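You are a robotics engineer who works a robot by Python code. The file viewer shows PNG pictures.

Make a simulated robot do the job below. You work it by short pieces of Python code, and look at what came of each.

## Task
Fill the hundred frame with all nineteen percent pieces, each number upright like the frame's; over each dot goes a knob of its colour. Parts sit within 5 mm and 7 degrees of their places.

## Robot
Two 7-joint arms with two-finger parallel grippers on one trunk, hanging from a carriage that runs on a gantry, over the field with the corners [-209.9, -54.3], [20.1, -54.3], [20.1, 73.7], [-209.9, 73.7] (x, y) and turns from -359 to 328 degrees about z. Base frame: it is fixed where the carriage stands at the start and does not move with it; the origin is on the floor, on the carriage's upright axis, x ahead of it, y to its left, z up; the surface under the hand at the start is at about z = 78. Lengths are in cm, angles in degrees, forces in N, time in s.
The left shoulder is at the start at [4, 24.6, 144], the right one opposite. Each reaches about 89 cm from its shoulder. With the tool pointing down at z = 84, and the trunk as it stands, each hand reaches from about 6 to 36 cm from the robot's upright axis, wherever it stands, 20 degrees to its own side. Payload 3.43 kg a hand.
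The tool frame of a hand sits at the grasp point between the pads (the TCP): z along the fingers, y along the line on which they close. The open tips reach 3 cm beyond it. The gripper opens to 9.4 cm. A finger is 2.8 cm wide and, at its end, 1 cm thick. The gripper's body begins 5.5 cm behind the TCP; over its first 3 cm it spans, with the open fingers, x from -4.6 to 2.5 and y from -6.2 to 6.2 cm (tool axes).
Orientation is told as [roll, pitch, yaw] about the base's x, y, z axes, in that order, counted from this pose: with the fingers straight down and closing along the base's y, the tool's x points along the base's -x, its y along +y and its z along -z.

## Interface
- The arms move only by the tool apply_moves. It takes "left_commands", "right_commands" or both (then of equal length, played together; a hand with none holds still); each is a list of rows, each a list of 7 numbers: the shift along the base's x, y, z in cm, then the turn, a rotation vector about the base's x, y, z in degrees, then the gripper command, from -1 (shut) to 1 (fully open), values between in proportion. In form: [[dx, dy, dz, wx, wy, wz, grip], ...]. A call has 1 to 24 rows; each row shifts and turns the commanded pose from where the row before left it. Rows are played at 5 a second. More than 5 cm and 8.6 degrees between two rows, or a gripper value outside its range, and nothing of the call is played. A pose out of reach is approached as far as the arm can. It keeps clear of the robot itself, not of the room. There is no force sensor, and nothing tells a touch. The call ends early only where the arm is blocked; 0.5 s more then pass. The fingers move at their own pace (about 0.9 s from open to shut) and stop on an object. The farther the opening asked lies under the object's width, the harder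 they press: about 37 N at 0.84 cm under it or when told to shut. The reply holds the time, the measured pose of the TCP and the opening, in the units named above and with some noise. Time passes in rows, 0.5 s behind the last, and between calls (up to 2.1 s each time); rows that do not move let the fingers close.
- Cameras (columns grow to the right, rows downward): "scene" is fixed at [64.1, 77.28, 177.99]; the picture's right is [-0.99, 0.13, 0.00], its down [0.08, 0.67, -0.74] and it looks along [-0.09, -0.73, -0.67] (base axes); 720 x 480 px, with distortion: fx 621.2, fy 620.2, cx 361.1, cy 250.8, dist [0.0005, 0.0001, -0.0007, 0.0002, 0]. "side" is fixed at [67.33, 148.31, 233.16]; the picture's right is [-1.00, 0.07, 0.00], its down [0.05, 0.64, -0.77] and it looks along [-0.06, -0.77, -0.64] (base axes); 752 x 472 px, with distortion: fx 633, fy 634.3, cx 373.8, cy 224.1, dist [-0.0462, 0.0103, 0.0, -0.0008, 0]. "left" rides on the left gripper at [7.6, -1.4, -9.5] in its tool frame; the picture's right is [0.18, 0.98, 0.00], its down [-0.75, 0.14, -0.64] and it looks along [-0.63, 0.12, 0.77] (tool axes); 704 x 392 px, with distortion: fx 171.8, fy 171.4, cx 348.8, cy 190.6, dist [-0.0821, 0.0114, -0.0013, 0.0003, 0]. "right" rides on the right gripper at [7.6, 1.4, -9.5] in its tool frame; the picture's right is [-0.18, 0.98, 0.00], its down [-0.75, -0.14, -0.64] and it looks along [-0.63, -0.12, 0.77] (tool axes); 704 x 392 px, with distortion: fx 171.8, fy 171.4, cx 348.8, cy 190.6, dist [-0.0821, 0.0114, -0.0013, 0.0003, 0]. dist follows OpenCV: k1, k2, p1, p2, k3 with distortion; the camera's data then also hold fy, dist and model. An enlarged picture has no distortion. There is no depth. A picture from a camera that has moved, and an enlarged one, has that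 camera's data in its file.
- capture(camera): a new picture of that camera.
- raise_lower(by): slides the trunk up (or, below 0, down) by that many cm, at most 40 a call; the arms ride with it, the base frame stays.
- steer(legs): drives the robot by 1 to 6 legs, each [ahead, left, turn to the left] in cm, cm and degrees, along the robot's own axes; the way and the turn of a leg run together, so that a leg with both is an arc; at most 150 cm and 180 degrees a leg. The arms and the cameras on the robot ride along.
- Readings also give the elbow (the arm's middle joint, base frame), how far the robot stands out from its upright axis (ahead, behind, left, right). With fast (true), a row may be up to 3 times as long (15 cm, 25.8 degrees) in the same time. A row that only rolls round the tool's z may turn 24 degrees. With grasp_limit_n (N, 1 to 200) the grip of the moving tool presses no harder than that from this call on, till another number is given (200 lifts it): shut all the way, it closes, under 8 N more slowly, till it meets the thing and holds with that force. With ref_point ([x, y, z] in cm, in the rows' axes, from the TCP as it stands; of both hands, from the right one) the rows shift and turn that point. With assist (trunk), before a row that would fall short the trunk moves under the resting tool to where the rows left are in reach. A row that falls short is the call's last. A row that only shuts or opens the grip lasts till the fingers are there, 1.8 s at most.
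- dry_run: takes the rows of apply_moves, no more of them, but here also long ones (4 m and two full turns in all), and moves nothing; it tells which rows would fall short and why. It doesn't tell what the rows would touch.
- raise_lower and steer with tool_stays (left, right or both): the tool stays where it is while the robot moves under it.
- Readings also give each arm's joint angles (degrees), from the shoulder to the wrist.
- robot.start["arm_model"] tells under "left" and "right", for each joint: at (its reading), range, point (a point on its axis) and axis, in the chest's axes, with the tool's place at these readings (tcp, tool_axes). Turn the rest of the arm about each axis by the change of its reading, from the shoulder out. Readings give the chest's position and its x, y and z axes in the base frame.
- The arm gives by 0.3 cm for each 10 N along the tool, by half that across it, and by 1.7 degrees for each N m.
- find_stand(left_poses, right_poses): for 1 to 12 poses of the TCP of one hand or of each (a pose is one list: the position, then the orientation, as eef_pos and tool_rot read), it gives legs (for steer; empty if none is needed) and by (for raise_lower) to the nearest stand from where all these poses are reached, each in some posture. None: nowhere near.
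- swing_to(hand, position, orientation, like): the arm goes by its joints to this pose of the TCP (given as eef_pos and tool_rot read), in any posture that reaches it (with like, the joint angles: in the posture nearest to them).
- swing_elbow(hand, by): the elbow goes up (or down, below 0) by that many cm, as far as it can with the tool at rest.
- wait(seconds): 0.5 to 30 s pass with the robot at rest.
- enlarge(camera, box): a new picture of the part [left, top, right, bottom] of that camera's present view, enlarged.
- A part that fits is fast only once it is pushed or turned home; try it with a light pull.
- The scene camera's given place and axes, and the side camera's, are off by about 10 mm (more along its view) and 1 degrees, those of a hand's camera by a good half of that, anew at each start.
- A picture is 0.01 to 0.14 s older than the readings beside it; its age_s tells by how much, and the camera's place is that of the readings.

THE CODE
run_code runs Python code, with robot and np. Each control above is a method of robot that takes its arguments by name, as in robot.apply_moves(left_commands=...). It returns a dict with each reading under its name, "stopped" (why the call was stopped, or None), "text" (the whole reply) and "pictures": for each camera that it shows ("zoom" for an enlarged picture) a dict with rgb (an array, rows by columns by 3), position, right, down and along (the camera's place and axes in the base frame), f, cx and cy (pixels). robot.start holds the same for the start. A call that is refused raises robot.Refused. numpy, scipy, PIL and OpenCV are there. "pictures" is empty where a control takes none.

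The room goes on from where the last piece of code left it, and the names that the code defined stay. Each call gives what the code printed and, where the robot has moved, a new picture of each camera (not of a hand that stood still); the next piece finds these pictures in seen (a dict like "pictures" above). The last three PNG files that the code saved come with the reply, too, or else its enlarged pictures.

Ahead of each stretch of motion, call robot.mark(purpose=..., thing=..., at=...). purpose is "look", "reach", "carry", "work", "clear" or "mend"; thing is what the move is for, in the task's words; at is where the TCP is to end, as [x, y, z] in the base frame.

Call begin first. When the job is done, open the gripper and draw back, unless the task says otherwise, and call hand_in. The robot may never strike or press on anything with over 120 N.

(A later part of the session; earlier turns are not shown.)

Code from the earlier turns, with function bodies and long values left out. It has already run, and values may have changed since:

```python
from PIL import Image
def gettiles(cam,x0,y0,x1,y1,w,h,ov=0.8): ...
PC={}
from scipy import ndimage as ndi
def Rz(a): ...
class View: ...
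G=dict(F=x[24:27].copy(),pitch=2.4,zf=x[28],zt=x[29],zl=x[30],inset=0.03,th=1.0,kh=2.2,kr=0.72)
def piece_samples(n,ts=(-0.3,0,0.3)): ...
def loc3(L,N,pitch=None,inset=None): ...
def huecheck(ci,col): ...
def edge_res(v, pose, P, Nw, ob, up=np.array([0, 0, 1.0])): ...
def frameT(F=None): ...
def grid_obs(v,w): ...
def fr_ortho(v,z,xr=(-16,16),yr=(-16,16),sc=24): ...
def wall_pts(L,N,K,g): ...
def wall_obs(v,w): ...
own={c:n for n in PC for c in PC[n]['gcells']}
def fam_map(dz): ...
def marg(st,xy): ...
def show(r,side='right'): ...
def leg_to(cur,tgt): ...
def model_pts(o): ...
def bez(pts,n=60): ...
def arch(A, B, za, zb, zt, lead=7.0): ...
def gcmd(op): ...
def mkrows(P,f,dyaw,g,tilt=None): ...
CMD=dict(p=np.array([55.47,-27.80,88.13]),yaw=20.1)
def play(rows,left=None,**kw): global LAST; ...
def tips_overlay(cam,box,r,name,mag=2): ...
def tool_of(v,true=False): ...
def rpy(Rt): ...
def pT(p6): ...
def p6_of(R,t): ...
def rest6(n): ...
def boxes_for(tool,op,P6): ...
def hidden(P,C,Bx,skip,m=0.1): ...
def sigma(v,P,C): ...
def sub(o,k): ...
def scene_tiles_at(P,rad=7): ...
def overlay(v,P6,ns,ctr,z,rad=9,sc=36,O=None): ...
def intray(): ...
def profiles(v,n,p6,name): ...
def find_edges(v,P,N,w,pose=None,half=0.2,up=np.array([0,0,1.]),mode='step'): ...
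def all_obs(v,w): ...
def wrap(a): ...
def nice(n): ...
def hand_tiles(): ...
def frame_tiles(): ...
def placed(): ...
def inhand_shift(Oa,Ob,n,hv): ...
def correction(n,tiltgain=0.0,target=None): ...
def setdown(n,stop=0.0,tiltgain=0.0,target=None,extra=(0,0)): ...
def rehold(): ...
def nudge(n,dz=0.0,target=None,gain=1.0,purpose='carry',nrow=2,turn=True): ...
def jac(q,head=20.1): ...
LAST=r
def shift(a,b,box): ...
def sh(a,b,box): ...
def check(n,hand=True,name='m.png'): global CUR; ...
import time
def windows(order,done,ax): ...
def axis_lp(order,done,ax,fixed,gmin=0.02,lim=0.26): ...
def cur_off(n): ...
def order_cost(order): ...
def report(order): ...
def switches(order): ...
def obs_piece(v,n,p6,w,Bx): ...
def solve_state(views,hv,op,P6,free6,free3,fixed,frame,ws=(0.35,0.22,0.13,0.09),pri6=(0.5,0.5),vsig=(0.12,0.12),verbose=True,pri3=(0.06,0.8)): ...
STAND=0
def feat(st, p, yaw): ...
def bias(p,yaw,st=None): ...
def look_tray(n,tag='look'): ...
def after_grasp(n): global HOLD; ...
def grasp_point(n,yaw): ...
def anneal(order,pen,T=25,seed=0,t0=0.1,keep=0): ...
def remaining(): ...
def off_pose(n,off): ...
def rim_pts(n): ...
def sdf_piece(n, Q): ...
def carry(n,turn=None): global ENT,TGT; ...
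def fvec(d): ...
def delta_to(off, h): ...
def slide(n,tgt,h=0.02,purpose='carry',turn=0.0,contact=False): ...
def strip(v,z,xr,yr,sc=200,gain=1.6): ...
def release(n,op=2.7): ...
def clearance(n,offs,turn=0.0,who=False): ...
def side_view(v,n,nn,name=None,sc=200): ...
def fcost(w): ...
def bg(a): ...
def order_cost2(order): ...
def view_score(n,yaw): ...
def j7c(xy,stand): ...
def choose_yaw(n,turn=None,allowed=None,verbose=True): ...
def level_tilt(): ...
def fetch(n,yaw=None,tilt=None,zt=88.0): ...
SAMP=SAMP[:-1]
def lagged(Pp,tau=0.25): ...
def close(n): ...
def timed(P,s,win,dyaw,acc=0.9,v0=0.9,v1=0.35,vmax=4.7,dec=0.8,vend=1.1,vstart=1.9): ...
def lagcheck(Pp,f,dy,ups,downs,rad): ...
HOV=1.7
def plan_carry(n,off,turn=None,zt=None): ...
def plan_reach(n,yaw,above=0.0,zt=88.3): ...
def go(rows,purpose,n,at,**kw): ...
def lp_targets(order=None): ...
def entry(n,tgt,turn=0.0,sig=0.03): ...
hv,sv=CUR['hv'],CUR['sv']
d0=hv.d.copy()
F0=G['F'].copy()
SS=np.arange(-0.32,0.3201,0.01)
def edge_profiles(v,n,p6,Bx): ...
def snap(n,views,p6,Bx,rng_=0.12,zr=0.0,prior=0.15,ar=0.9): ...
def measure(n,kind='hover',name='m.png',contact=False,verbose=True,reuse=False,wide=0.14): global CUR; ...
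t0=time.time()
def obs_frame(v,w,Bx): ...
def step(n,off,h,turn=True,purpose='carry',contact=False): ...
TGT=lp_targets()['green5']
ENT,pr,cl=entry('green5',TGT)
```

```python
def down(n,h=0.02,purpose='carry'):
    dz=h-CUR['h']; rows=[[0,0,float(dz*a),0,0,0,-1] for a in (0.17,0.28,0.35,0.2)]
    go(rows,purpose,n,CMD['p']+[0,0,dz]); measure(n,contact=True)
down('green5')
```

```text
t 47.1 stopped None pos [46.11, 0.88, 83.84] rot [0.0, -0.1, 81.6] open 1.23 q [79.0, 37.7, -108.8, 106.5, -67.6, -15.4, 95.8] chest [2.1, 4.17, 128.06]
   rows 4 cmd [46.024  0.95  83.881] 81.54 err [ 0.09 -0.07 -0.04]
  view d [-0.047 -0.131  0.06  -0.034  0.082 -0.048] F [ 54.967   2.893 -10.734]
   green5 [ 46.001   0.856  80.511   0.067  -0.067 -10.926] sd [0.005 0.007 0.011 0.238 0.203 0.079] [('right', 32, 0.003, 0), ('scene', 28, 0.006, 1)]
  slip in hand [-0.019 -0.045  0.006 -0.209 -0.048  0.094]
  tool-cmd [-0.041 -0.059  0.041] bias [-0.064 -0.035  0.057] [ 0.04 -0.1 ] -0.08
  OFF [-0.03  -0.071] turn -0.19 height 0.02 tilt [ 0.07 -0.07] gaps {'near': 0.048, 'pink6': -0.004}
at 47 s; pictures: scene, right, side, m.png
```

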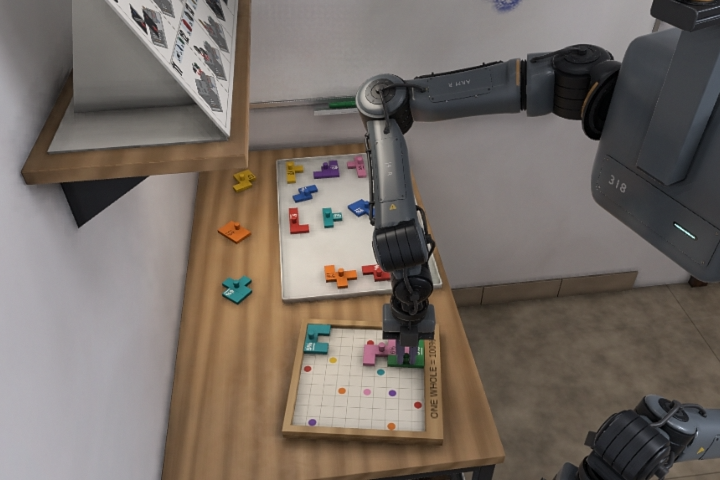

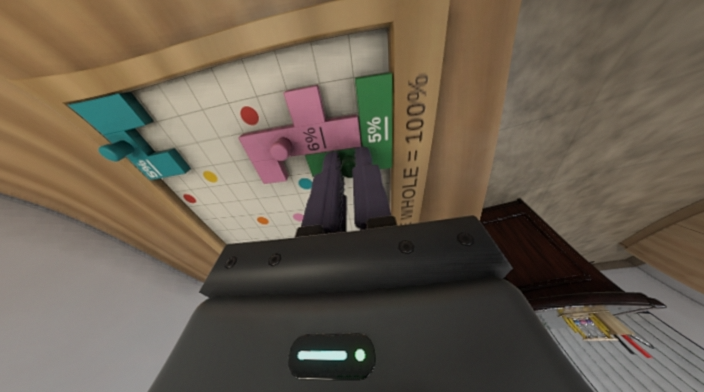

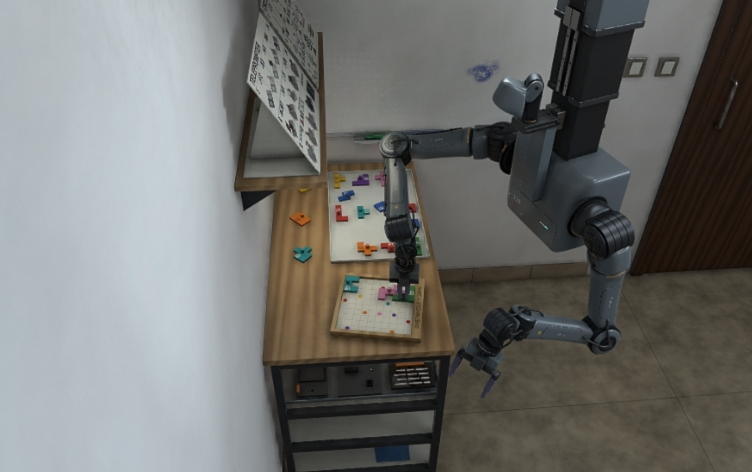

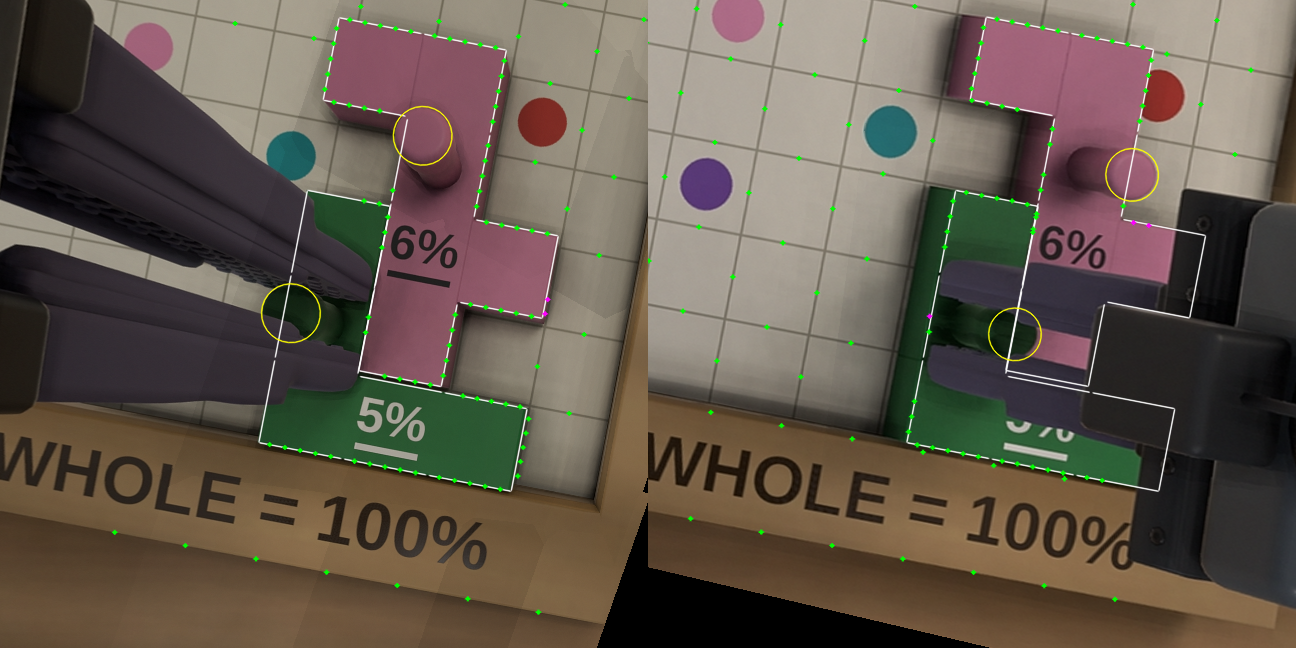

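```python
OP=3.2
def release(n,op=None):
    robot.mark(purpose='clear',thing=nice(n),at=[round(float(a),2) for a in CMD['p']])
    play([[0,0,0,0,0,0,gcmd(op or OP)]]); PC[n]['held']=False; PC[n]['placed']=True; PC[n]['pose']=CUR['p6'][[0,1,5]].copy()
    measure(n,kind='again'); status()
def status(): print('  ',{m:(*cur_off(m).round(3).tolist(),round(float(wrap(PC[m]['pose'][2]-G['F'][2])),2)) for m in placed()})
release('green5')
```

```text
t 47.9 stopped None pos [46.11, 0.89, 83.83] rot [0.0, -0.1, 81.6] open 3.14 q [79.0, 37.7, -108.8, 106.5, -67.6, -15.4, 95.8] chest [2.09, 4.17, 128.05]
   rows 1 cmd [46.024  0.95  83.881] 81.54 err [ 0.09 -0.06 -0.05]
  view d [-0.055 -0.132  0.051 -0.029  0.068 -0.035] F [ 54.967   2.893 -10.733]
   green5 [ 46.      0.851  80.516   0.039   0.008 -10.794] sd [0.007 0.007 0.011 0.241 0.237 0.099] [('right', 29, 0.004, 0), ('scene', 13, 0.007, 2)]
  tool-cmd [-0.045 -0.059  0.035] bias [-0.064 -0.035  0.057] [ 0.01 -0.11] -0.08
  OFF [-0.029 -0.076] turn -0.06 height 0.025 tilt [0.04 0.01] gaps {'near': 0.062, 'pink6': -0.018}
   {'pink6': (0.05, -0.023, -0.25), 'green5': (-0.029, -0.076, -0.06), 'teal5': (0.065, -0.046, -0.07)}
at 48 s; pictures: scene, right, side, m.png
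```

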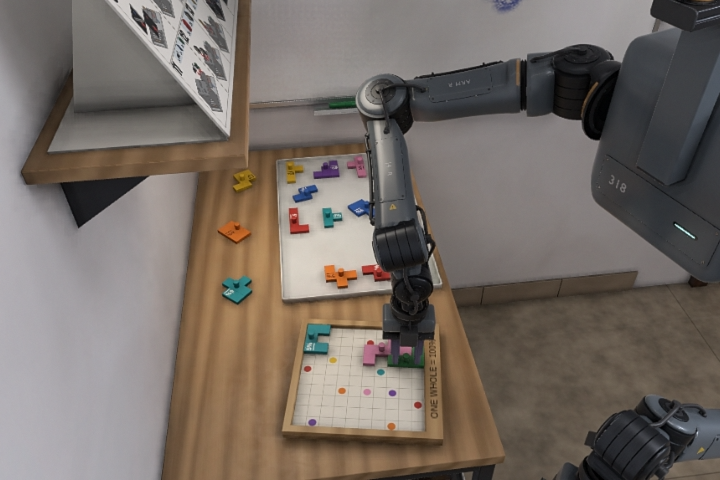

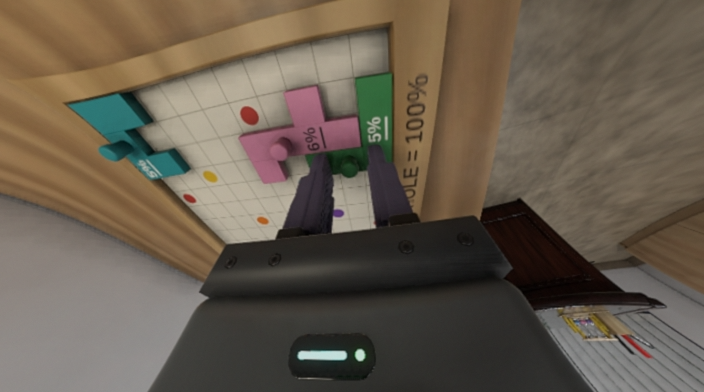

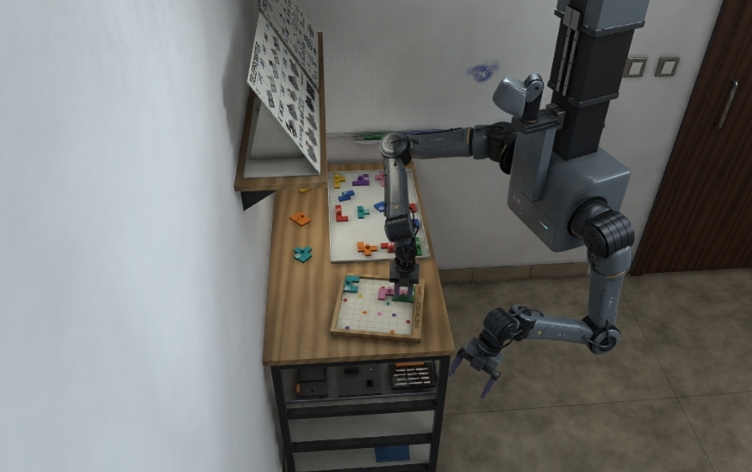

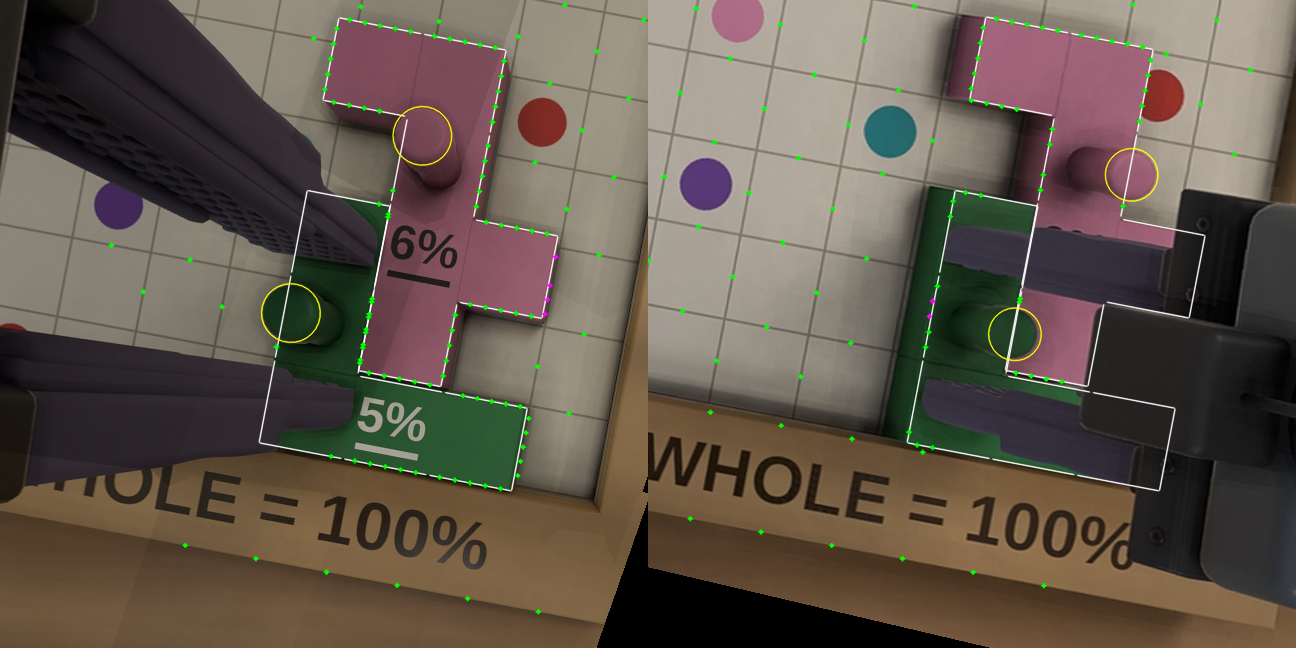

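```python
def abut(n,t,cell):
    # which outline samples have a placed neighbour right beside them at about the same height
    out=np.zeros(len(cell),bool)
    if (PC[n].get('placed') or PC[n].get('held')) and t[1]>-14 and t[2]<G['zf']+G['th']+0.45:
        r0,c0=PC[n]['goal']
        for i,c in enumerate(cell):
            m=own.get((r0-int(c[0]),c0-int(c[1]))); out[i]=m is not None and (bool(PC[m].get('placed')) or (bool(PC[m].get('held')) and HELDZ[0]<0.45))
    return out
HELDZ=[9.]
_obs_piece0=obs_piece if 'obs_piece_raw' not in globals() else obs_piece_raw
obs_piece_raw=_obs_piece0
def obs_piece(v,n,p6,w,Bx):
    o=obs_piece_raw(v,n,p6,w,Bx)
    if o is None: return None
    k=~(abut(n,p6[:3],np.round(o['L']+0.5*o['N']))&(o['th']>0))
    return sub(o,k) if k.sum() else None
def edge_profiles(v,n,p6,Bx):
    R,t=pT(p6)
    if 'S5' not in PC[n]:
        L,N,K=piece_samples(n,(-0.36,-0.18,0,0.18,0.36)); PC[n]['S5']=(L,N,K,np.round(L+0.5*N))
    L,N,K,cell=PC[n]['S5']; Pl,Nl=loc3(L,N); P=Pl@R.T+t; Nw=Nl@R.T; pose=v.pose(); C=pose[1]
    th=np.degrees(np.arctan2(((C-P)*Nw).sum(1),(C-P)@R[:,2]))
    ok=~hidden(P,C,Bx,(n,'s') if v.cam=='right' else (n,),0.17)&(v.margin(v.nproj(P,pose)).max(0)>3)&(abs(th)<62)&~(abut(n,t,cell)&(th>0))
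    if ok.sum()<1: return None
    P,Nw,th,K=P[ok],Nw[ok],th[ok],K[ok]; Tn=np.cross(R[:,2],Nw); a=np.linspace(-.18,.18,9)
    Q=P[:,None,None]+Nw[:,None,None]*SS[None,None,:,None]+Tn[:,None,None]*a[None,:,None,None]
    im,ok=v.sample(v.nproj(Q,pose).reshape(len(P),-1,2),True); ok=ok.all(1); im=im.reshape(len(P),9,len(SS),3).mean(1)
    ok&=huecheck(im[:,16:20].mean(1),PC[n]['col'])|huecheck(im[:,2:6].mean(1),PC[n]['col'])
    if ok.sum()<1: return None
    g=np.linalg.norm(ndi.gaussian_filter1d(im,1.5,axis=1,order=1),axis=2)/0.01
    g=g/(g[:,17:48].max(1,keepdims=True)+60); g=np.minimum(g,1)
    T=g+0.25*np.roll(g,6,axis=1)-0.25*np.roll(g,-6,axis=1)*(th<0)[:,None]
    wgt=np.where((th>0)&(th<9),0.4,np.where(th>0,0.7,1))*np.minimum(1,0.012/sigma(v,P,C))
    d=P-C; m=Nw-R[:,2]*((d*Nw).sum(1)/(d@R[:,2]))[:,None]
    return dict(T=T[ok]*wgt[ok,None],m=m[ok],P=P[ok]-t)
def measure(n,kind='hover',name='m.png',contact=False,verbose=True,reuse=False,wide=0.14):
    global CUR
    hv,sv=(CUR['hv'],CUR['sv']) if reuse else (hand_tiles(),frame_tiles())
    pl=[m for m in placed() if m!=n]; P6={m:rest6(m) for m in pl}; held=PC[n].get('held'); op=LAST['right_opening']
    def guess():
        if not held: return rest6(n)
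        t,Rt=tool_of(hv,True); return p6_of(Rt@HOLD['R'],t+Rt@HOLD['t'])
    if not reuse: hv.d=np.r_[(CMD['p']+bias(CMD['p'],CMD['yaw'])-tool_of(hv)[0])*0.7,0,0,0]
    P6[n]=guess(); F0=G['F'].copy(); HELDZ[0]=P6[n][2]-G['zf']-G['th']
    solve_state([hv,sv],hv,op,P6,[],[],pl,True,ws=(0.19,0.13,0.08),verbose=False)
    P6[n]=guess(); pred=P6[n].copy(); first=held and CUR.get('n')!=n
    Bx=boxes_for(tool_of(hv,True),op,P6)
    for m in pl: P6[m]=snap(m,[hv,sv],P6[m],Bx,0.1,0,0.03)
    P6[n]=snap(n,[hv,sv],P6[n],Bx,wide,0.12,0.06 if first else 0.035)
    P6,O=solve_state([hv,sv],hv,op,P6,[n],pl,[],True,ws=(0.055,0.04),pri6=(0.05 if first else 0.025,0.3),pri3=(0.02,0.3),verbose=verbose)
    t,Rt=tool_of(hv,True); Rf=Rz(G['F'][2])[:2,:2]
    if abs(G['F']-F0)[:2].max()>0.015: print('  frame moved',G['F']-F0)
    for m in pl:
        mv=P6[m][[0,1,5]]-PC[m]['pose']
        if abs(mv[:2]).max()>0.02 or abs(mv[2])>0.35: print('  shifted',m,mv[:2]@Rf,round(mv[2],2))
        PC[m]['pose']=P6[m][[0,1,5]].copy()
    off=(P6[n][:2]-off_pose(n,np.zeros(2))[:2])@Rf; turn=wrap(P6[n][5]-G['F'][2]); hgt=P6[n][2]-G['zf']-G['th']
    if held: print('  slip in hand',P6[n]-pred)
    print('  tool-cmd',t-CMD['p'],'bias',bias(CMD['p'],CMD['yaw']),rpy(Rt)[:2].round(2),round(wrap(rpy(Rt)[2]-CMD['yaw']),2))
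    print('  OFF',off,'turn',round(turn,2),'height',round(hgt,3),'tilt',P6[n][3:5].round(2),'gaps',clearance(n,off,turn,True))
    CUR=dict(n=n,p6=P6[n],tool=(t,Rt),hv=hv,sv=sv,O=O,P6=P6,cmd=CMD['p'].copy(),yaw=CMD['yaw'],off=off,turn=turn,h=hgt)
    if kind!='again' and not contact and not reuse: SAMP.append((STAND,CMD['p'].copy(),CMD['yaw'],t-CMD['p'],bool(held and hgt<0.06)))
    if held: rehold()
    else: PC[n]['pose']=P6[n][[0,1,5]].copy()
    Image.fromarray(np.hstack([overlay(v,P6,P6,P6[n],P6[n][2],O=O) for v in (hv,sv)])).save(name)
measure('green5',reuse=True); status()
a=np.clip(fr_ortho(CUR['hv'],G['zf']+G['th'],(-12.6,-4),(-10.2,-1.8),110)*1.5,0,255).astype(np.uint8); Image.fromarray(a).save('a.png')
```

```text
view d [-0.055 -0.13   0.052 -0.034  0.068 -0.039] F [ 54.967   2.893 -10.734]
   green5 [ 46.      0.855  80.513   0.024  -0.001 -10.791] sd [0.007 0.009 0.013 0.253 0.246 0.111] [('right', 23, 0.004, 0), ('scene', 13, 0.008, 2)]
  tool-cmd [-0.045 -0.057  0.035] bias [-0.064 -0.035  0.057] [ 0.01 -0.11] -0.08
  OFF [-0.03  -0.072] turn -0.06 height 0.022 tilt [ 0.02 -0.  ] gaps {'near': 0.062, 'pink6': -0.016}
   {'pink6': (0.05, -0.022, -0.25), 'green5': (-0.03, -0.072, -0.06), 'teal5': (0.066, -0.046, -0.07)}
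at 48 s; pictures: m.png, a.png
```

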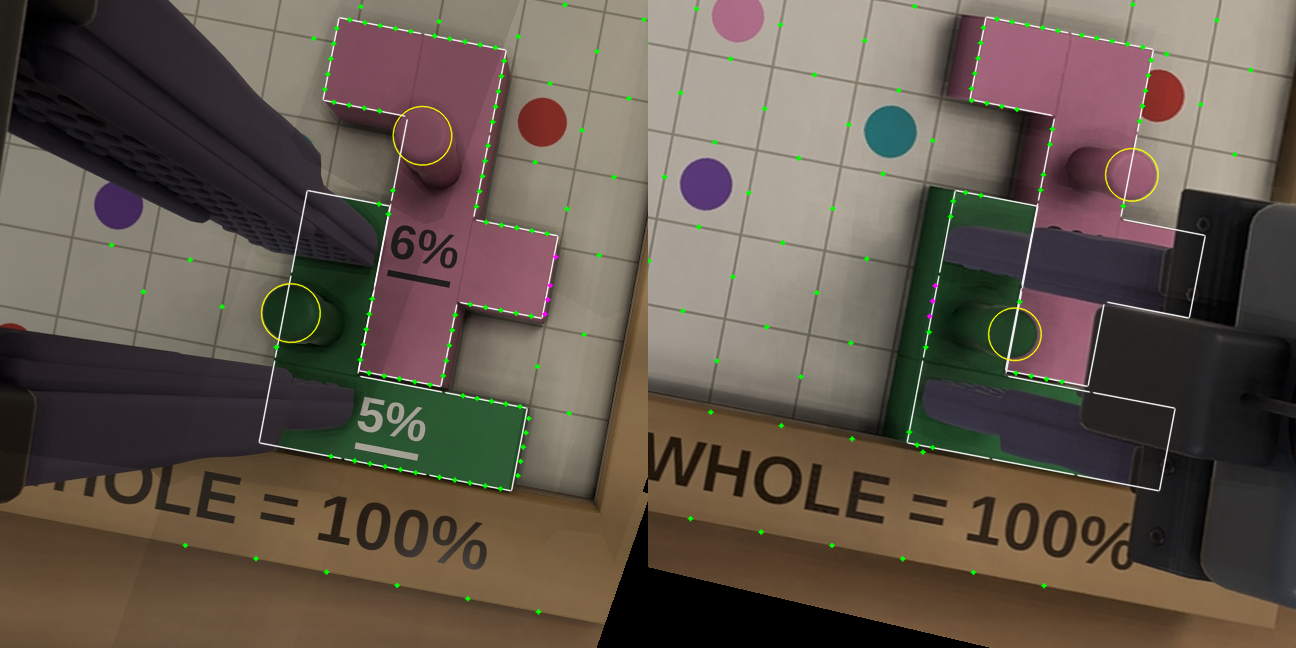

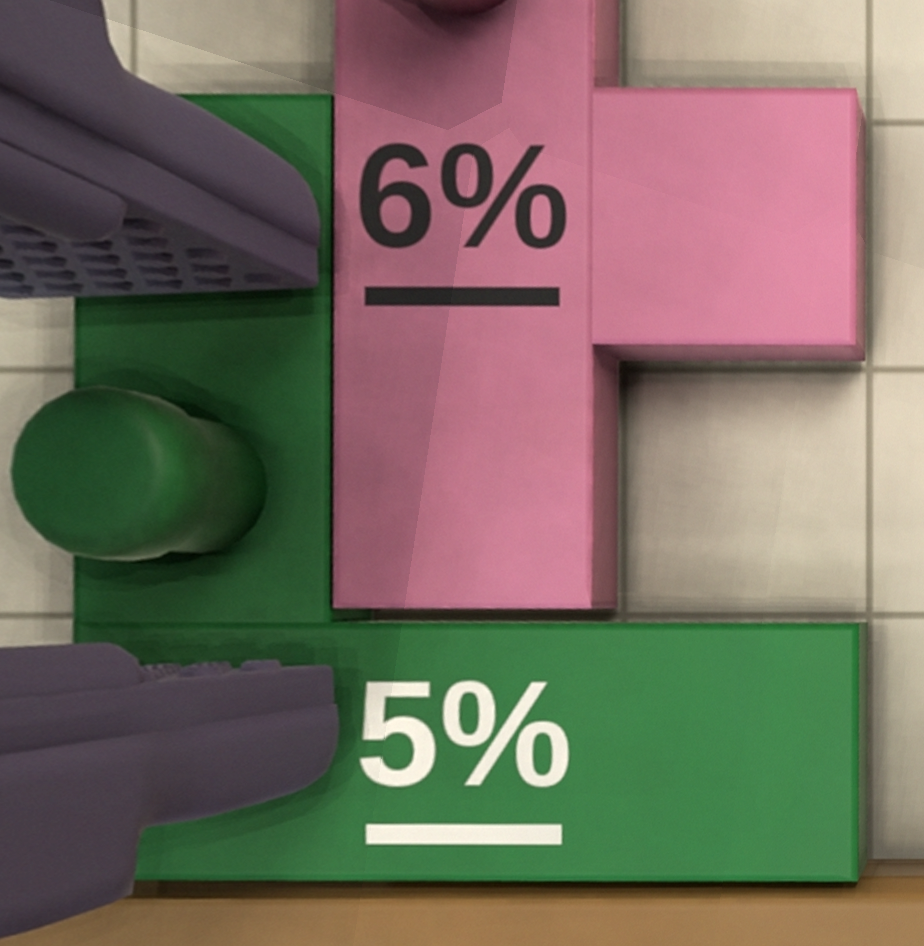

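```python
def solve_state(views,hv,op,P6,free6,free3,fixed,frame,ws=(0.35,0.22,0.13,0.09),pri6=(0.5,0.5),vsig=(0.12,0.12),verbose=True,pri3=(0.06,0.8),P0=None,zsig=None):
    P6={n:p.copy() for n,p in P6.items()}; Pin={n:p.copy() for n,p in P6.items()}; F0=G['F'].copy()
    if P0: Pin.update(P0)
    for w in ws:
        Bx=boxes_for(tool_of(hv,True),op,P6); O=[]
        for v in views:
            if frame: O+=obs_frame(v,w,Bx)
            O+=[o for o in (obs_piece(v,n,P6[n],w if n in free6 or v is hv else min(w,0.19),Bx) for n in list(free6)+list(free3)+list(fixed)) if o]
        for o in O:
            if 'th' in o and o['v'].cam=='scene': o['sig']=o['sig']*np.where(o['th']>9,1.5,1)
        idx={};x=[];x0=[];ps=[]
        def add(k,val,v0,sg): idx[k]=np.arange(len(x),len(x)+len(val)); x.extend(val); x0.extend(v0); ps.extend(sg)
        add('v',hv.d,np.array([0,0,0,0,0.05,0.]),[vsig[0]]*3+[vsig[1]]*3)
        if frame: add('F',G['F'],F0,[0.03,0.03,0.1])
        for n in free6: add(n,P6[n],Pin[n],[pri6[0]]*2+[zsig or pri6[0]]+[pri6[1]]*2+[1.0])
        for n in free3: add(n,P6[n][[0,1,5]],Pin[n][[0,1,5]],[pri3[0]]*2+[pri3[1]])
        x=np.array(x,float);x0=np.array(x0);ps=np.array(ps)
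        def getp(x,n):
            if n in free6: return x[idx[n]]
            p=P6[n].copy()
            if n in free3: p[[0,1,5]]=x[idx[n]]
            return p
        def one(x,o):
            v=o['v']; pose=v.pose(None,x[idx['v']]) if v is hv else v.pose(); n=o['n']; up=np.array([0,0,1.])
            if n in('grid','wall'):
                g=dict(G,F=x[idx['F']])
                if n=='wall': P,Nw=wall_pts(o['L'],o['N'],o['K'],g)
                else:
                    R,t=frameT(g['F']); Pl,Nl=loc3(o['L'],o['N'],None,0); P=Pl@R.T+t+[0,0,G['zf']]; Nw=Nl@R.T
            else:
                R,t=pT(getp(x,n)); Pl,Nl=loc3(o['L'],o['N']); Pl[:,2]=o['Z']; P=Pl@R.T+t; Nw=Nl@R.T; up=R[:,2]
            return edge_res(v,pose,P,Nw,o['ob'],up)/o['sig']
        for it in range(6):
            H=np.diag(1/ps**2); b=(x-x0)/ps**2; cs=max(1.3,w/0.06*(0.5**it)*4)
            for o in O:
                ks=(['v'] if o['v'] is hv else [])+['F' if o['n'] in('grid','wall') else o['n']]; I=[idx[k] for k in ks if k in idx]
                r=one(x,o); o['r']=r*o['sig']
                if not I: continue
                I=np.concatenate(I); J=np.zeros((len(r),len(I)))
                for j,i in enumerate(I):
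                    y=x.copy(); y[i]+=1e-5; J[:,j]=(one(y,o)-r)/1e-5
                W=0.35/(1+(r/cs)**2); H[np.ix_(I,I)]+=J.T@(J*W[:,None]); b[I]+=J.T@(r*W)
            x=x-np.linalg.solve(H,b)
        hv.d=x[idx['v']].copy()
        if frame: G['F']=x[idx['F']].copy()
        for n in list(free6)+list(free3): P6[n]=getp(x,n).copy()
    sd=np.sqrt(np.diag(np.linalg.inv(H)))
    if verbose:
        for n in free6: print('  ',n,P6[n],'sd',sd[idx[n]][[0,1,2,5]],[(o['v'].cam,len(o['r']),round(float(np.median(abs(o['r']))),3),int((abs(o['r'])>0.03).sum())) for o in O if o['n']==n])
    return P6,O
def measure(n,kind='hover',name='m.png',contact=False,verbose=True,reuse=False,wide=0.14):
    global CUR
    hv,sv=(CUR['hv'],CUR['sv']) if reuse else (hand_tiles(),frame_tiles())
    pl=[m for m in placed() if m!=n]; P6={m:rest6(m) for m in pl}; held=PC[n].get('held'); op=LAST['right_opening']
    def guess():
        if not held: return rest6(n)
        t,Rt=tool_of(hv,True); return p6_of(Rt@HOLD['R'],t+Rt@HOLD['t'])
    if not reuse: hv.d=np.r_[(CMD['p']+bias(CMD['p'],CMD['yaw'])-tool_of(hv)[0])*0.7,0,0.05,0]
    P6[n]=guess(); F0=G['F'].copy(); HELDZ[0]=P6[n][2]-G['zf']-G['th']
    solve_state([hv,sv],hv,op,P6,[],[],pl,True,ws=(0.19,0.13,0.08),verbose=False)
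    P6[n]=guess(); pred=P6[n].copy(); first=held and CUR.get('n')!=n; old={m:P6[m].copy() for m in P6}
    Bx=boxes_for(tool_of(hv,True),op,P6)
    for m in pl: P6[m]=snap(m,[hv,sv],P6[m],Bx,0.1,0,0.025)
    zfree=snap(n,[hv,sv],P6[n],Bx,wide,0.2,0.1,0.3)[2]-G['zf']-G['th']
    P6[n]=snap(n,[hv,sv],P6[n],Bx,wide,0.,0.06 if first else 0.035)
    keep={m:old[m] for m in pl if abs(P6[m]-old[m])[:2].max()<0.025 and abs(P6[m]-old[m])[5]<0.35}
    P6,O=solve_state([hv,sv],hv,op,P6,[n],pl,[],True,ws=(0.055,0.04),pri6=(0.05 if first else 0.025,0.3 if held else 0.03),zsig=0.012 if held else 0.003,pri3=(0.008,0.12),P0=keep,verbose=verbose)
    t,Rt=tool_of(hv,True); Rf=Rz(G['F'][2])[:2,:2]
    if abs(G['F']-F0)[:2].max()>0.015: print('  frame moved',G['F']-F0)
    for m in pl:
        mv=P6[m][[0,1,5]]-PC[m]['pose']
        if abs(mv[:2]).max()>0.02 or abs(mv[2])>0.35: print('  shifted',m,mv[:2]@Rf,round(mv[2],2))
        PC[m]['pose']=P6[m][[0,1,5]].copy()
    off=(P6[n][:2]-off_pose(n,np.zeros(2))[:2])@Rf; turn=wrap(P6[n][5]-G['F'][2]); hgt=P6[n][2]-G['zf']-G['th']
    if held: print('  slip in hand',P6[n]-pred)
    print('  tool-cmd',t-CMD['p'],'bias',bias(CMD['p'],CMD['yaw']),rpy(Rt)[:2].round(2),round(wrap(rpy(Rt)[2]-CMD['yaw']),2))
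    print('  OFF',off,'turn',round(turn,2),'height',round(hgt,3),'(free',round(zfree,2),') tilt',P6[n][3:5].round(2),'gaps',clearance(n,off,turn,True))
    CUR=dict(n=n,p6=P6[n],tool=(t,Rt),hv=hv,sv=sv,O=O,P6=P6,cmd=CMD['p'].copy(),yaw=CMD['yaw'],off=off,turn=turn,h=hgt,zfree=zfree)
    if kind!='again' and not contact and not reuse: SAMP.append((STAND,CMD['p'].copy(),CMD['yaw'],t-CMD['p'],bool(held and hgt<0.06)))
    if held: rehold()
    else: PC[n]['pose']=P6[n][[0,1,5]].copy()
    Image.fromarray(np.hstack([overlay(v,P6,P6,P6[n],P6[n][2],O=O) for v in (hv,sv)])).save(name)
def after_grasp(n):
    global HOLD
    hv=View('right',gettiles('right',160,10,560,235,117,65)); op=LAST['right_opening']
    p=rest6(n); sv=View('scene',scene_tiles_at(p)); PC[n]['held']=True
    hv.d=np.r_[(CMD['p']+bias(CMD['p'],CMD['yaw'])-tool_of(hv)[0])*0.7,0,0.05,0]
    oth=[m for m in intray() if np.linalg.norm(PC[m]['pose'][:2]-p[:2])<32]; P6={m:rest6(m) for m in oth+[n]}
    P6,O=solve_state([hv,sv],hv,op,P6,[n],[],oth,False,ws=(0.19,0.13,0.09),pri6=(0.1,0.05),zsig=0.003,verbose=False)
    P6[n]=snap(n,[hv,sv],P6[n],boxes_for(tool_of(hv,True),op,P6),0.1,0,0.08)
    P6,O=solve_state([hv,sv],hv,op,P6,[n],[],oth,False,ws=(0.055,0.04),pri6=(0.05,0.05),zsig=0.003)
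    t,Rt=tool_of(hv,True); R,tp=pT(P6[n]); HOLD=dict(n=n,R=Rt.T@R,t=Rt.T@(tp-t),p6=P6[n],tool=(t,Rt),cmd=CMD['p'].copy(),yaw=CMD['yaw'])
    no=sum(len(o['r']) for o in O if o['n']!=n and o['v'] is hv)
    print('  moved by grasp',(P6[n]-p)[[0,1,5]],'in hand',HOLD['t'],'tool-cmd',t-CMD['p'],rpy(Rt)[:2],round(wrap(rpy(Rt)[2]-CMD['yaw']),2),'ref pts',no)
    if no>40: SAMP.append((STAND,CMD['p'].copy(),CMD['yaw'],t-CMD['p'],False))
    Image.fromarray(np.hstack([overlay(v,P6,P6,p,p[2],O=O) for v in (hv,sv)])).save('g.png')
def knob_check(n):
    # is the piece still where it lay, with its knob between the fingers?
    hv=View('right',gettiles('right',230,70,470,215,117,65)); p=rest6(n); op=LAST['right_opening']
    hv.d=np.r_[(CMD['p']+bias(CMD['p'],CMD['yaw'])-tool_of(hv)[0])*0.7,0,0.05,0]
    P6,O=solve_state([hv],hv,op,{n:p},[],[],[n],False,ws=(0.3,0.19,0.1),verbose=False); t,Rt=tool_of(hv,True); k=Rt.T@(p[:3]-t)
    m=sum(int((abs(o['r'])<0.03).sum()) for o in O); print('  knob in the tool',k,'edge points',m)
    if m<9 or abs(k[0])>0.3 or abs(k[1])>0.3 or not 3.15<k[2]<3.65:
        Image.fromarray(overlay(hv,P6,P6,p,p[2],O=O)).save('g.png'); raise RuntimeError('check the knob')
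def fetch(n,yaw=None,tilt=None,zt=None):
    yaw=choose_yaw(n,verbose=False) if yaw is None else yaw
    rows,B=plan_reach(n,yaw,zt=zt or max(88.3,CMD['p'][2]+4.2))
    if tilt is not None: rows[2][3]+=float(tilt[0]); rows[2][4]+=float(tilt[1])
    print('yaw',yaw); go(rows,'reach',n,B); knob_check(n); close(n)
measure('green5',reuse=True); status(); report(remaining())
print(choose_yaw('teal4'))
fetch('teal4')
```

```text
green5 [ 45.999   0.853  80.491  -0.001  -0.    -10.828] sd [0.007 0.009 0.003 0.105] [('right', 23, 0.003, 1), ('scene', 13, 0.023, 3)]
  tool-cmd [-0.045 -0.058  0.035] bias [-0.064 -0.035  0.057] [ 0.01 -0.11] -0.08
  OFF [-0.031 -0.075] turn -0.09 height 0.0 (free 0.02 ) tilt [-0. -0.] gaps {'near': 0.057, 'pink6': -0.017}
   {'pink6': (0.05, -0.022, -0.25), 'green5': (-0.031, -0.075, -0.09), 'teal5': (0.065, -0.046, -0.07)}
   teal4 [ 0.05  -0.062] [0.2, 9.0]
   blue5 [-0.078 -0.102] [0.25, 9.0]
   red5 [-0.078 -0.062] [9.0, 0.3]
   purple5 [0.078 0.078] [9.0, 9.0]
   red4 [ 0.01  -0.042] [9.0, 0.18]
   green6 [ 0.01  -0.046] [9.0, 9.0]
   blue6 [0.    0.078] [9.0, 9.0]
   orange5 [-0.002 -0.046] [9.0, 0.24]
   pink5 [0.038 0.029] [9.0, 0.24]
   teal6 [0.033 0.023] [0.2, 0.24]
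   blue4 [ 0.042 -0.046] [0.17, 0.12]
   yellow5 [-0.029 -0.058] [0.16, 0.12]
   yellow6 [-0.002 -0.046] [0.17, 0.12]
   red6 [ 0.05  -0.015] [0.2, 0.12]
   orange6 [-0.037  0.078] [0.2, 9.0]
   purple6 [-0.025  0.044] [0.24, 0.26]
c 100 172 [(-34, 45, np.float64(0.019)), (-19, 60, np.float64(0.021)), (-4, 75, np.float64(0.017)), (11, 90, np.float64(0.016)), (26, 105, np.float64(0.021)), (41, 120, np.float64(0.019)), (56, 135, np.float64(0.019)), (71, 150, np.float64(0.018)), (86, 165, np.float64(0.018)), (101, 180, np.float64(0.021)), (116, 195, np.float64(0.035)), (131, 210, np.float64(0.042)), (146, 225, np.float64(0.039)), (161, 240, np.float64(0.042)), (176, 255, np.float64(0.037)), (191, 270, np.float64(0.027)), (206, 285, np.float64(0.037)), (221, 300, np.float64(0.045)), (236, 315, np.float64(0.045))]
71
rows 19 lag [0.1  0.18]
yaw 71
t 52.2 stopped None pos [57.37, -47.81, 82.87] rot [0.1, 0.4, 71.1] open 3.14 q [77.0, 80.0, -112.9, 69.0, -55.8, 9.6, 31.7] chest [1.94, 3.97, 128.04]
   rows 19 cmd [ 57.364 -47.799  82.854] 71.0 err [ 0.01 -0.01  0.02]
  knob in the tool [-0.028 -0.091  3.349] edge points 28
t 53.5 stopped None pos [57.41, -47.76, 82.87] rot [-0.2, 0.2, 71.2] open 1.27 q [77.0, 80.2, -112.9, 69.5, -55.4, 9.3, 31.8] chest [1.96, 3.98, 128.04]
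   rows 1 cmd [ 57.364 -47.799  82.854] 71.0 err [0.05 0.04 0.02]
   teal4 [ 57.373 -47.729  79.496  -0.003  -0.012 -90.012] sd [0.005 0.008 0.003 0.118] [('right', 25, 0.009, 0), ('scene', 24, 0.007, 2)]
  moved by grasp [0.025 0.047 0.01 ] in hand [-0.021 -0.04   3.362] tool-cmd [-0.038  0.089  0.004] [-0.169  0.402] -0.02 ref pts 182
at 54 s; pictures: scene, right, side, m.png, g.png
```

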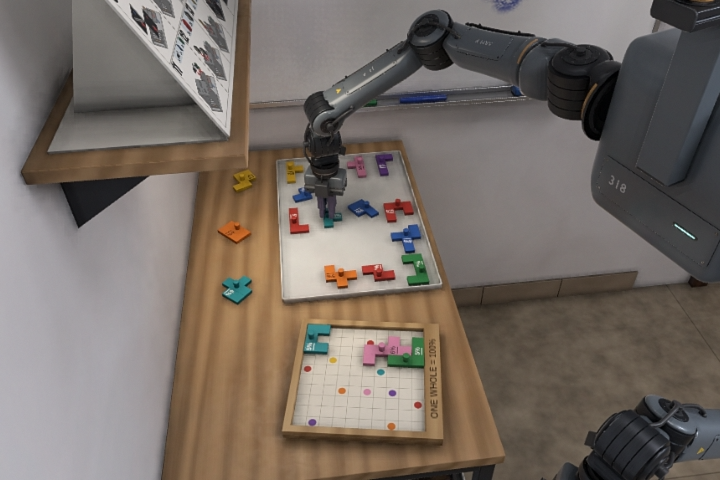

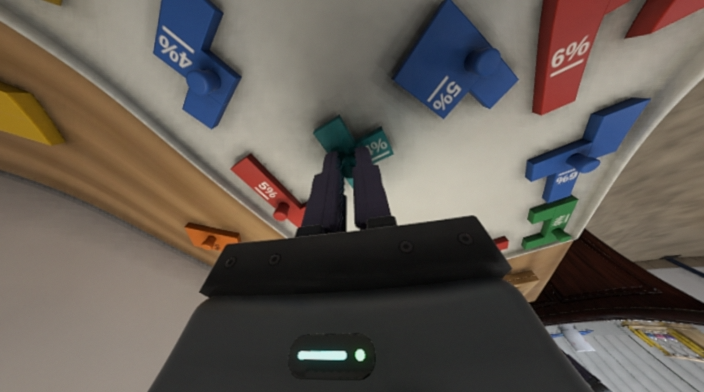

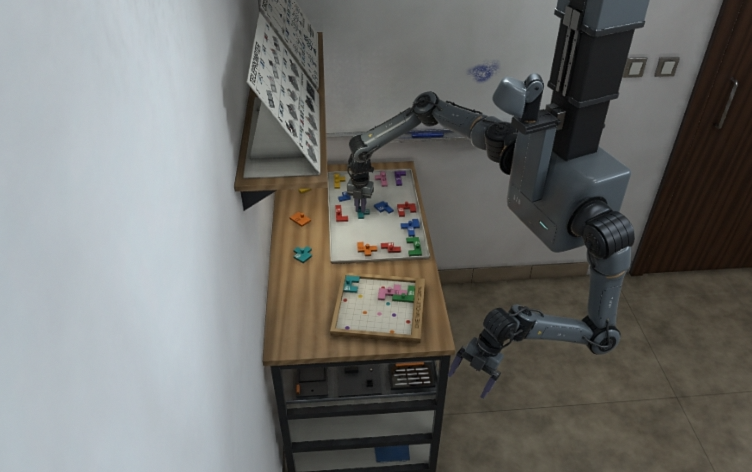

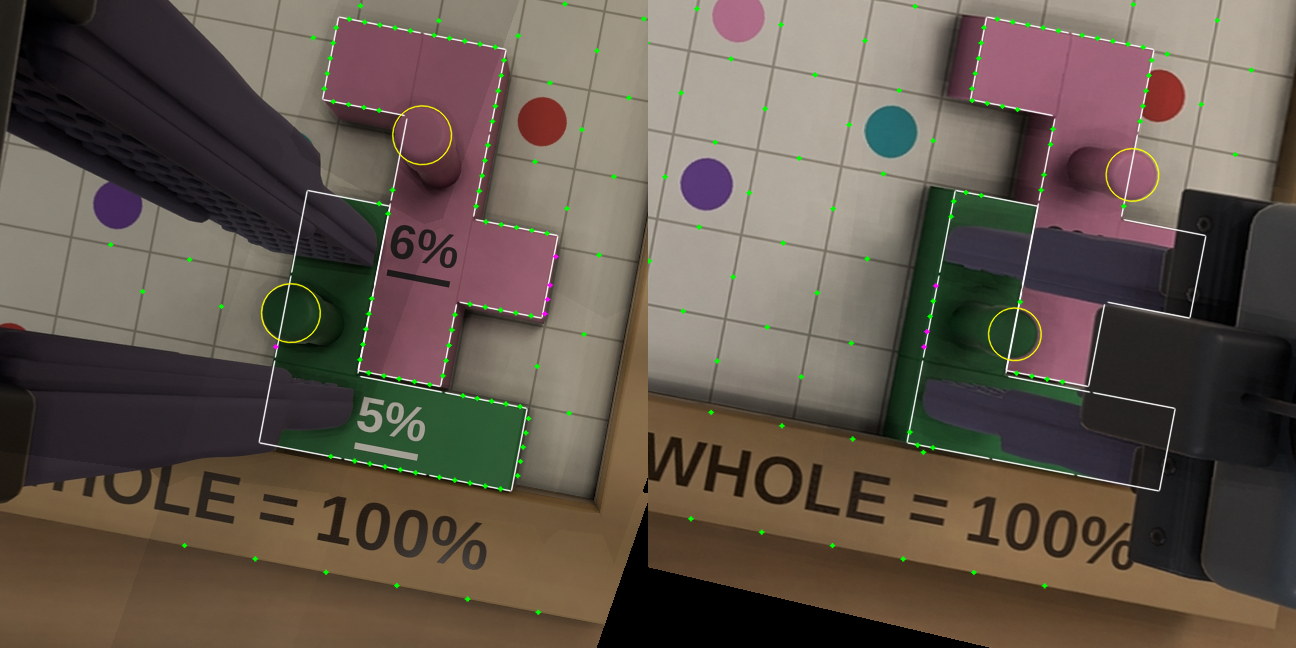

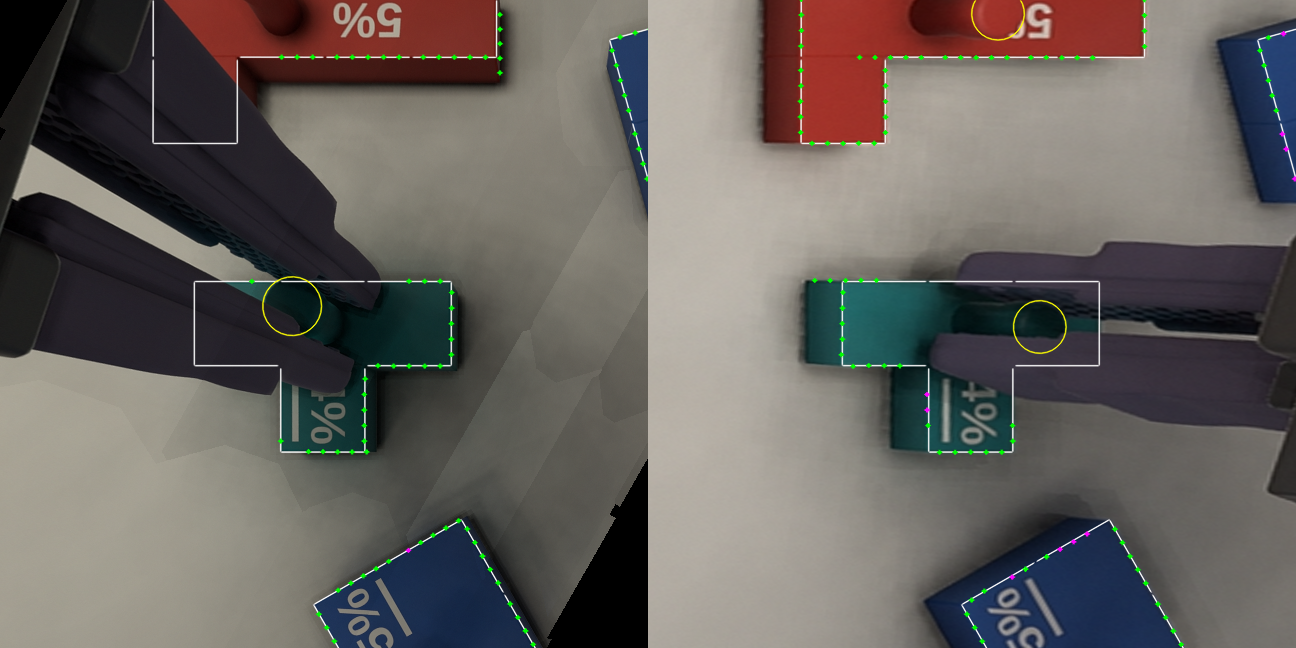

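```python
def carry(n,turn=None):
    global TGT,ENT,LAST
    TGT=lp_targets()[n]; ENT,pr,cl=entry(n,TGT); print('target',TGT,'entry',ENT,'p',round(pr,3),'clear',round(cl,3))
    rows,B=plan_carry(n,ENT,turn); go(rows,'carry',n,B-[0,0,HOV])
    LAST=robot.wait(seconds=0.5); show(LAST); measure(n)
    TGT=lp_targets()[n]; ENT,pr,cl=entry(n,TGT); print('target',TGT,'entry',ENT,'p',round(pr,3),'clear',round(cl,3))
def step(n,off,h,turn=True,purpose='carry',contact=False):
    d=np.r_[fvec(np.asarray(off)-CUR['off']),h-CUR['h']]; w=-0.8*CUR['turn'] if turn and abs(CUR['turn'])>0.25 else 0.; print('step',d,round(w,2))
    rows=[[d[0]*a,d[1]*a,d[2]*b,0,0,w*a,-1] for a,b in ((0.6,0.3),(0.4,0.4),(0,0.3),(0,0))]
    go([[float(a) for a in q] for q in rows],purpose,n,CMD['p']+d); measure(n,contact=contact)
carry('teal4')
```

```text
target [ 0.05  -0.047] entry [0.03 0.  ] p 0.993 clear 0.077
rows 19 lag [0.   0.09 0.27]
t 57.8 stopped None pos [51.29, 2.3, 85.56] rot [-0.1, 0.3, 150.4] open 1.27 q [84.1, 34.8, -110.3, 98.2, -67.2, -8.4, 22.4] chest [1.96, 4.02, 127.63]
   rows 19 cmd [51.262  2.382 85.497] 150.28 err [ 0.03 -0.08  0.06]
t 58.3 stopped None pos [51.31, 2.3, 85.58] rot [-0.1, 0.3, 150.4] open 1.27 q [84.1, 34.8, -110.3, 98.3, -67.2, -8.4, 22.5] chest [1.96, 4.02, 127.63]
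   teal4 [ 51.248   2.245  82.193   0.069   0.036 -10.631] sd [0.006 0.006 0.008 0.114] [('right', 25, 0.005, 0), ('scene', 23, 0.004, 0)]
  slip in hand [-0.005 -0.001  0.     0.111 -0.041 -0.001]
  tool-cmd [-0.032 -0.177  0.062] bias [-0.054 -0.046  0.056] [-0.08  0.35] 0.09
  OFF [ 0.066 -0.129] turn 0.1 height 1.702 (free 1.7 ) tilt [0.07 0.04] gaps {'pink6': -0.052, 'green5': -0.002}
target [ 0.044 -0.048] entry [0.02 0.  ] p 0.994 clear 0.079
at 58 s; pictures: scene, right, side, m.png
```

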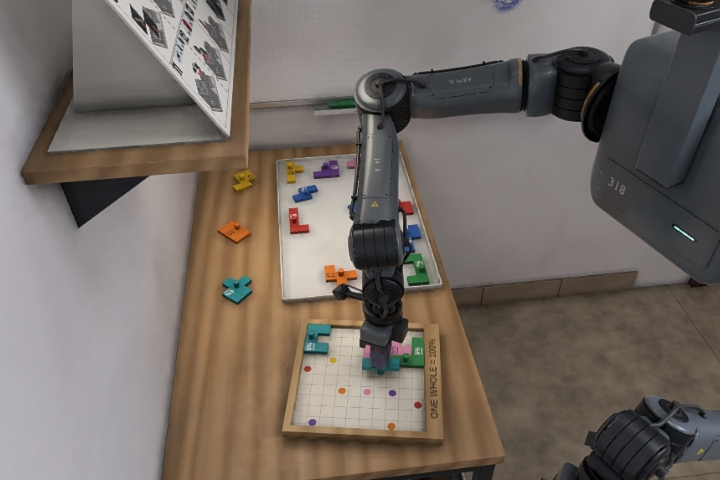

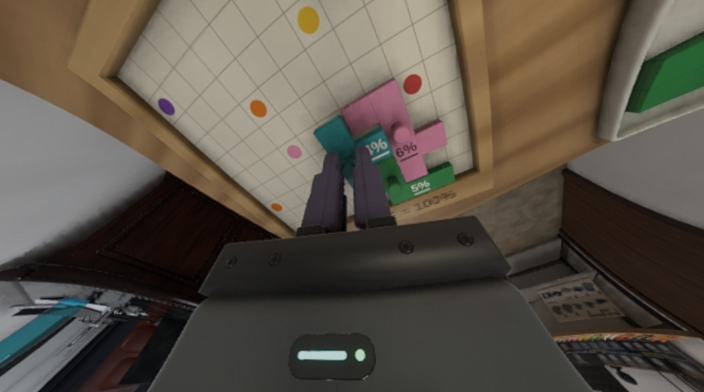

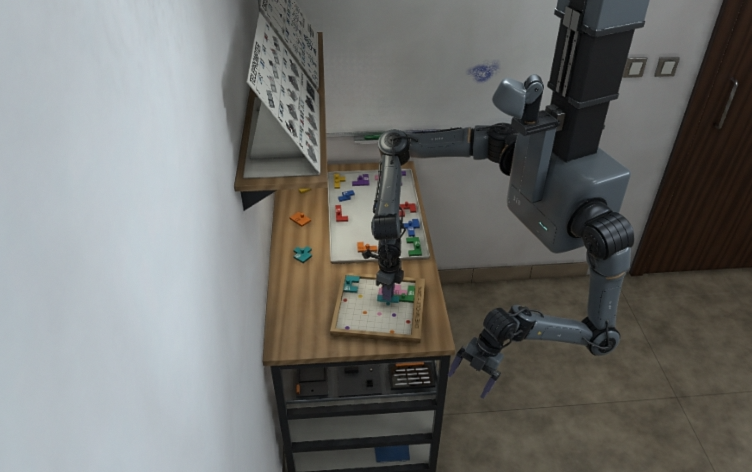

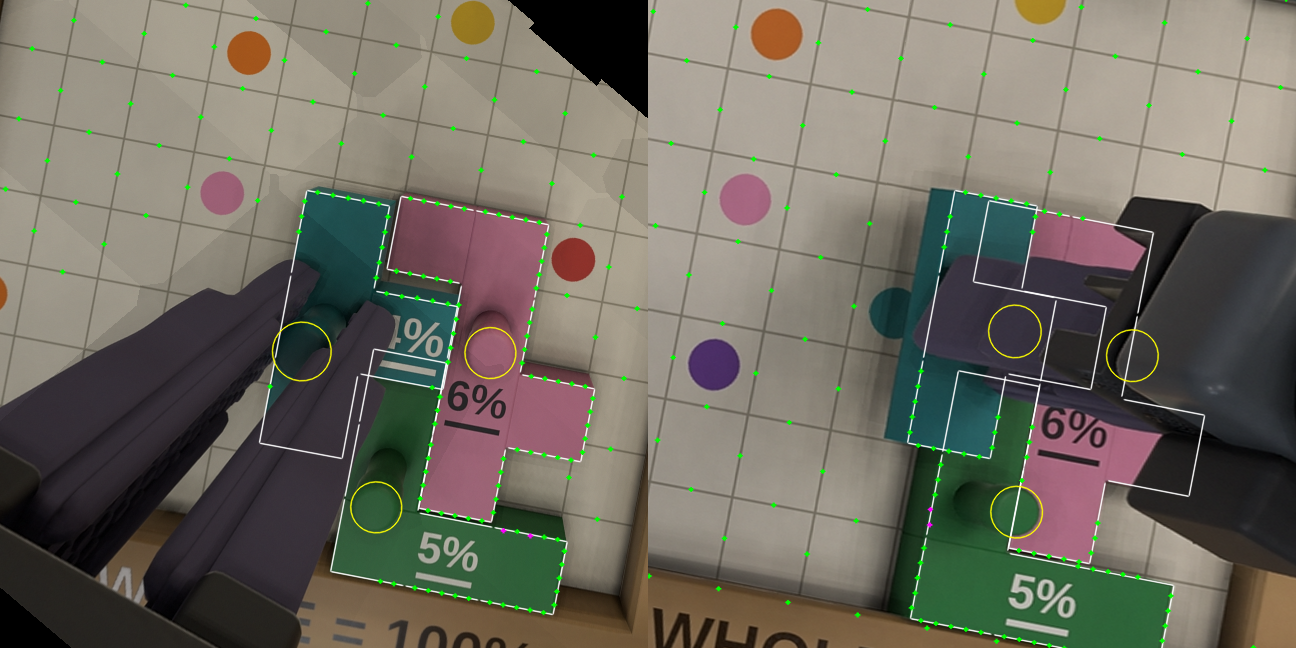

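```python
def step(n,off,h,turn=True,purpose='carry',contact=False,reg=0.4):
    e=CUR['tool'][0]-CUR['cmd']-bias(CUR['cmd'],CUR['yaw'])
    d=np.r_[fvec(np.asarray(off)-CUR['off']),h-CUR['h']]+reg*e; w=-0.8*CUR['turn'] if turn and abs(CUR['turn'])>0.25 else 0.; print('step',d,round(w,2))
    rows=[[d[0]*a,d[1]*a,d[2]*b,0,0,w*a,-1] for a,b in ((0.6,0.3),(0.4,0.4),(0,0.3))]
    go([[float(a) for a in q] for q in rows],purpose,n,CMD['p']+d); measure(n,contact=contact)
step('teal4',ENT,1.17)
```

```text
step [-0.013  0.089 -0.531] 0.0
t 59.2 stopped None pos [51.25, 2.34, 84.98] rot [-0.1, 0.3, 150.3] open 1.27 q [83.5, 34.4, -110.5, 97.6, -66.7, -8.7, 22.2] chest [1.95, 4.02, 127.63]
   rows 3 cmd [51.249  2.471 84.966] 150.28 err [ 0.   -0.13  0.01]
   teal4 [ 51.205   2.34   81.642   0.129   0.123 -10.515] sd [0.006 0.006 0.008 0.121] [('right', 25, 0.007, 0), ('scene', 24, 0.007, 2)]
  slip in hand [ 0.001 -0.008  0.007  0.093  0.103  0.145]
  tool-cmd [-0.063 -0.161  0.035] bias [-0.052 -0.06   0.057] [-0.05  0.37] 0.06
  OFF [ 0.006 -0.044] turn 0.21 height 1.151 (free 1.16 ) tilt [0.13 0.12] gaps {'pink6': 0.03, 'green5': 0.075}
at 59 s; pictures: scene, right, side, m.png
```

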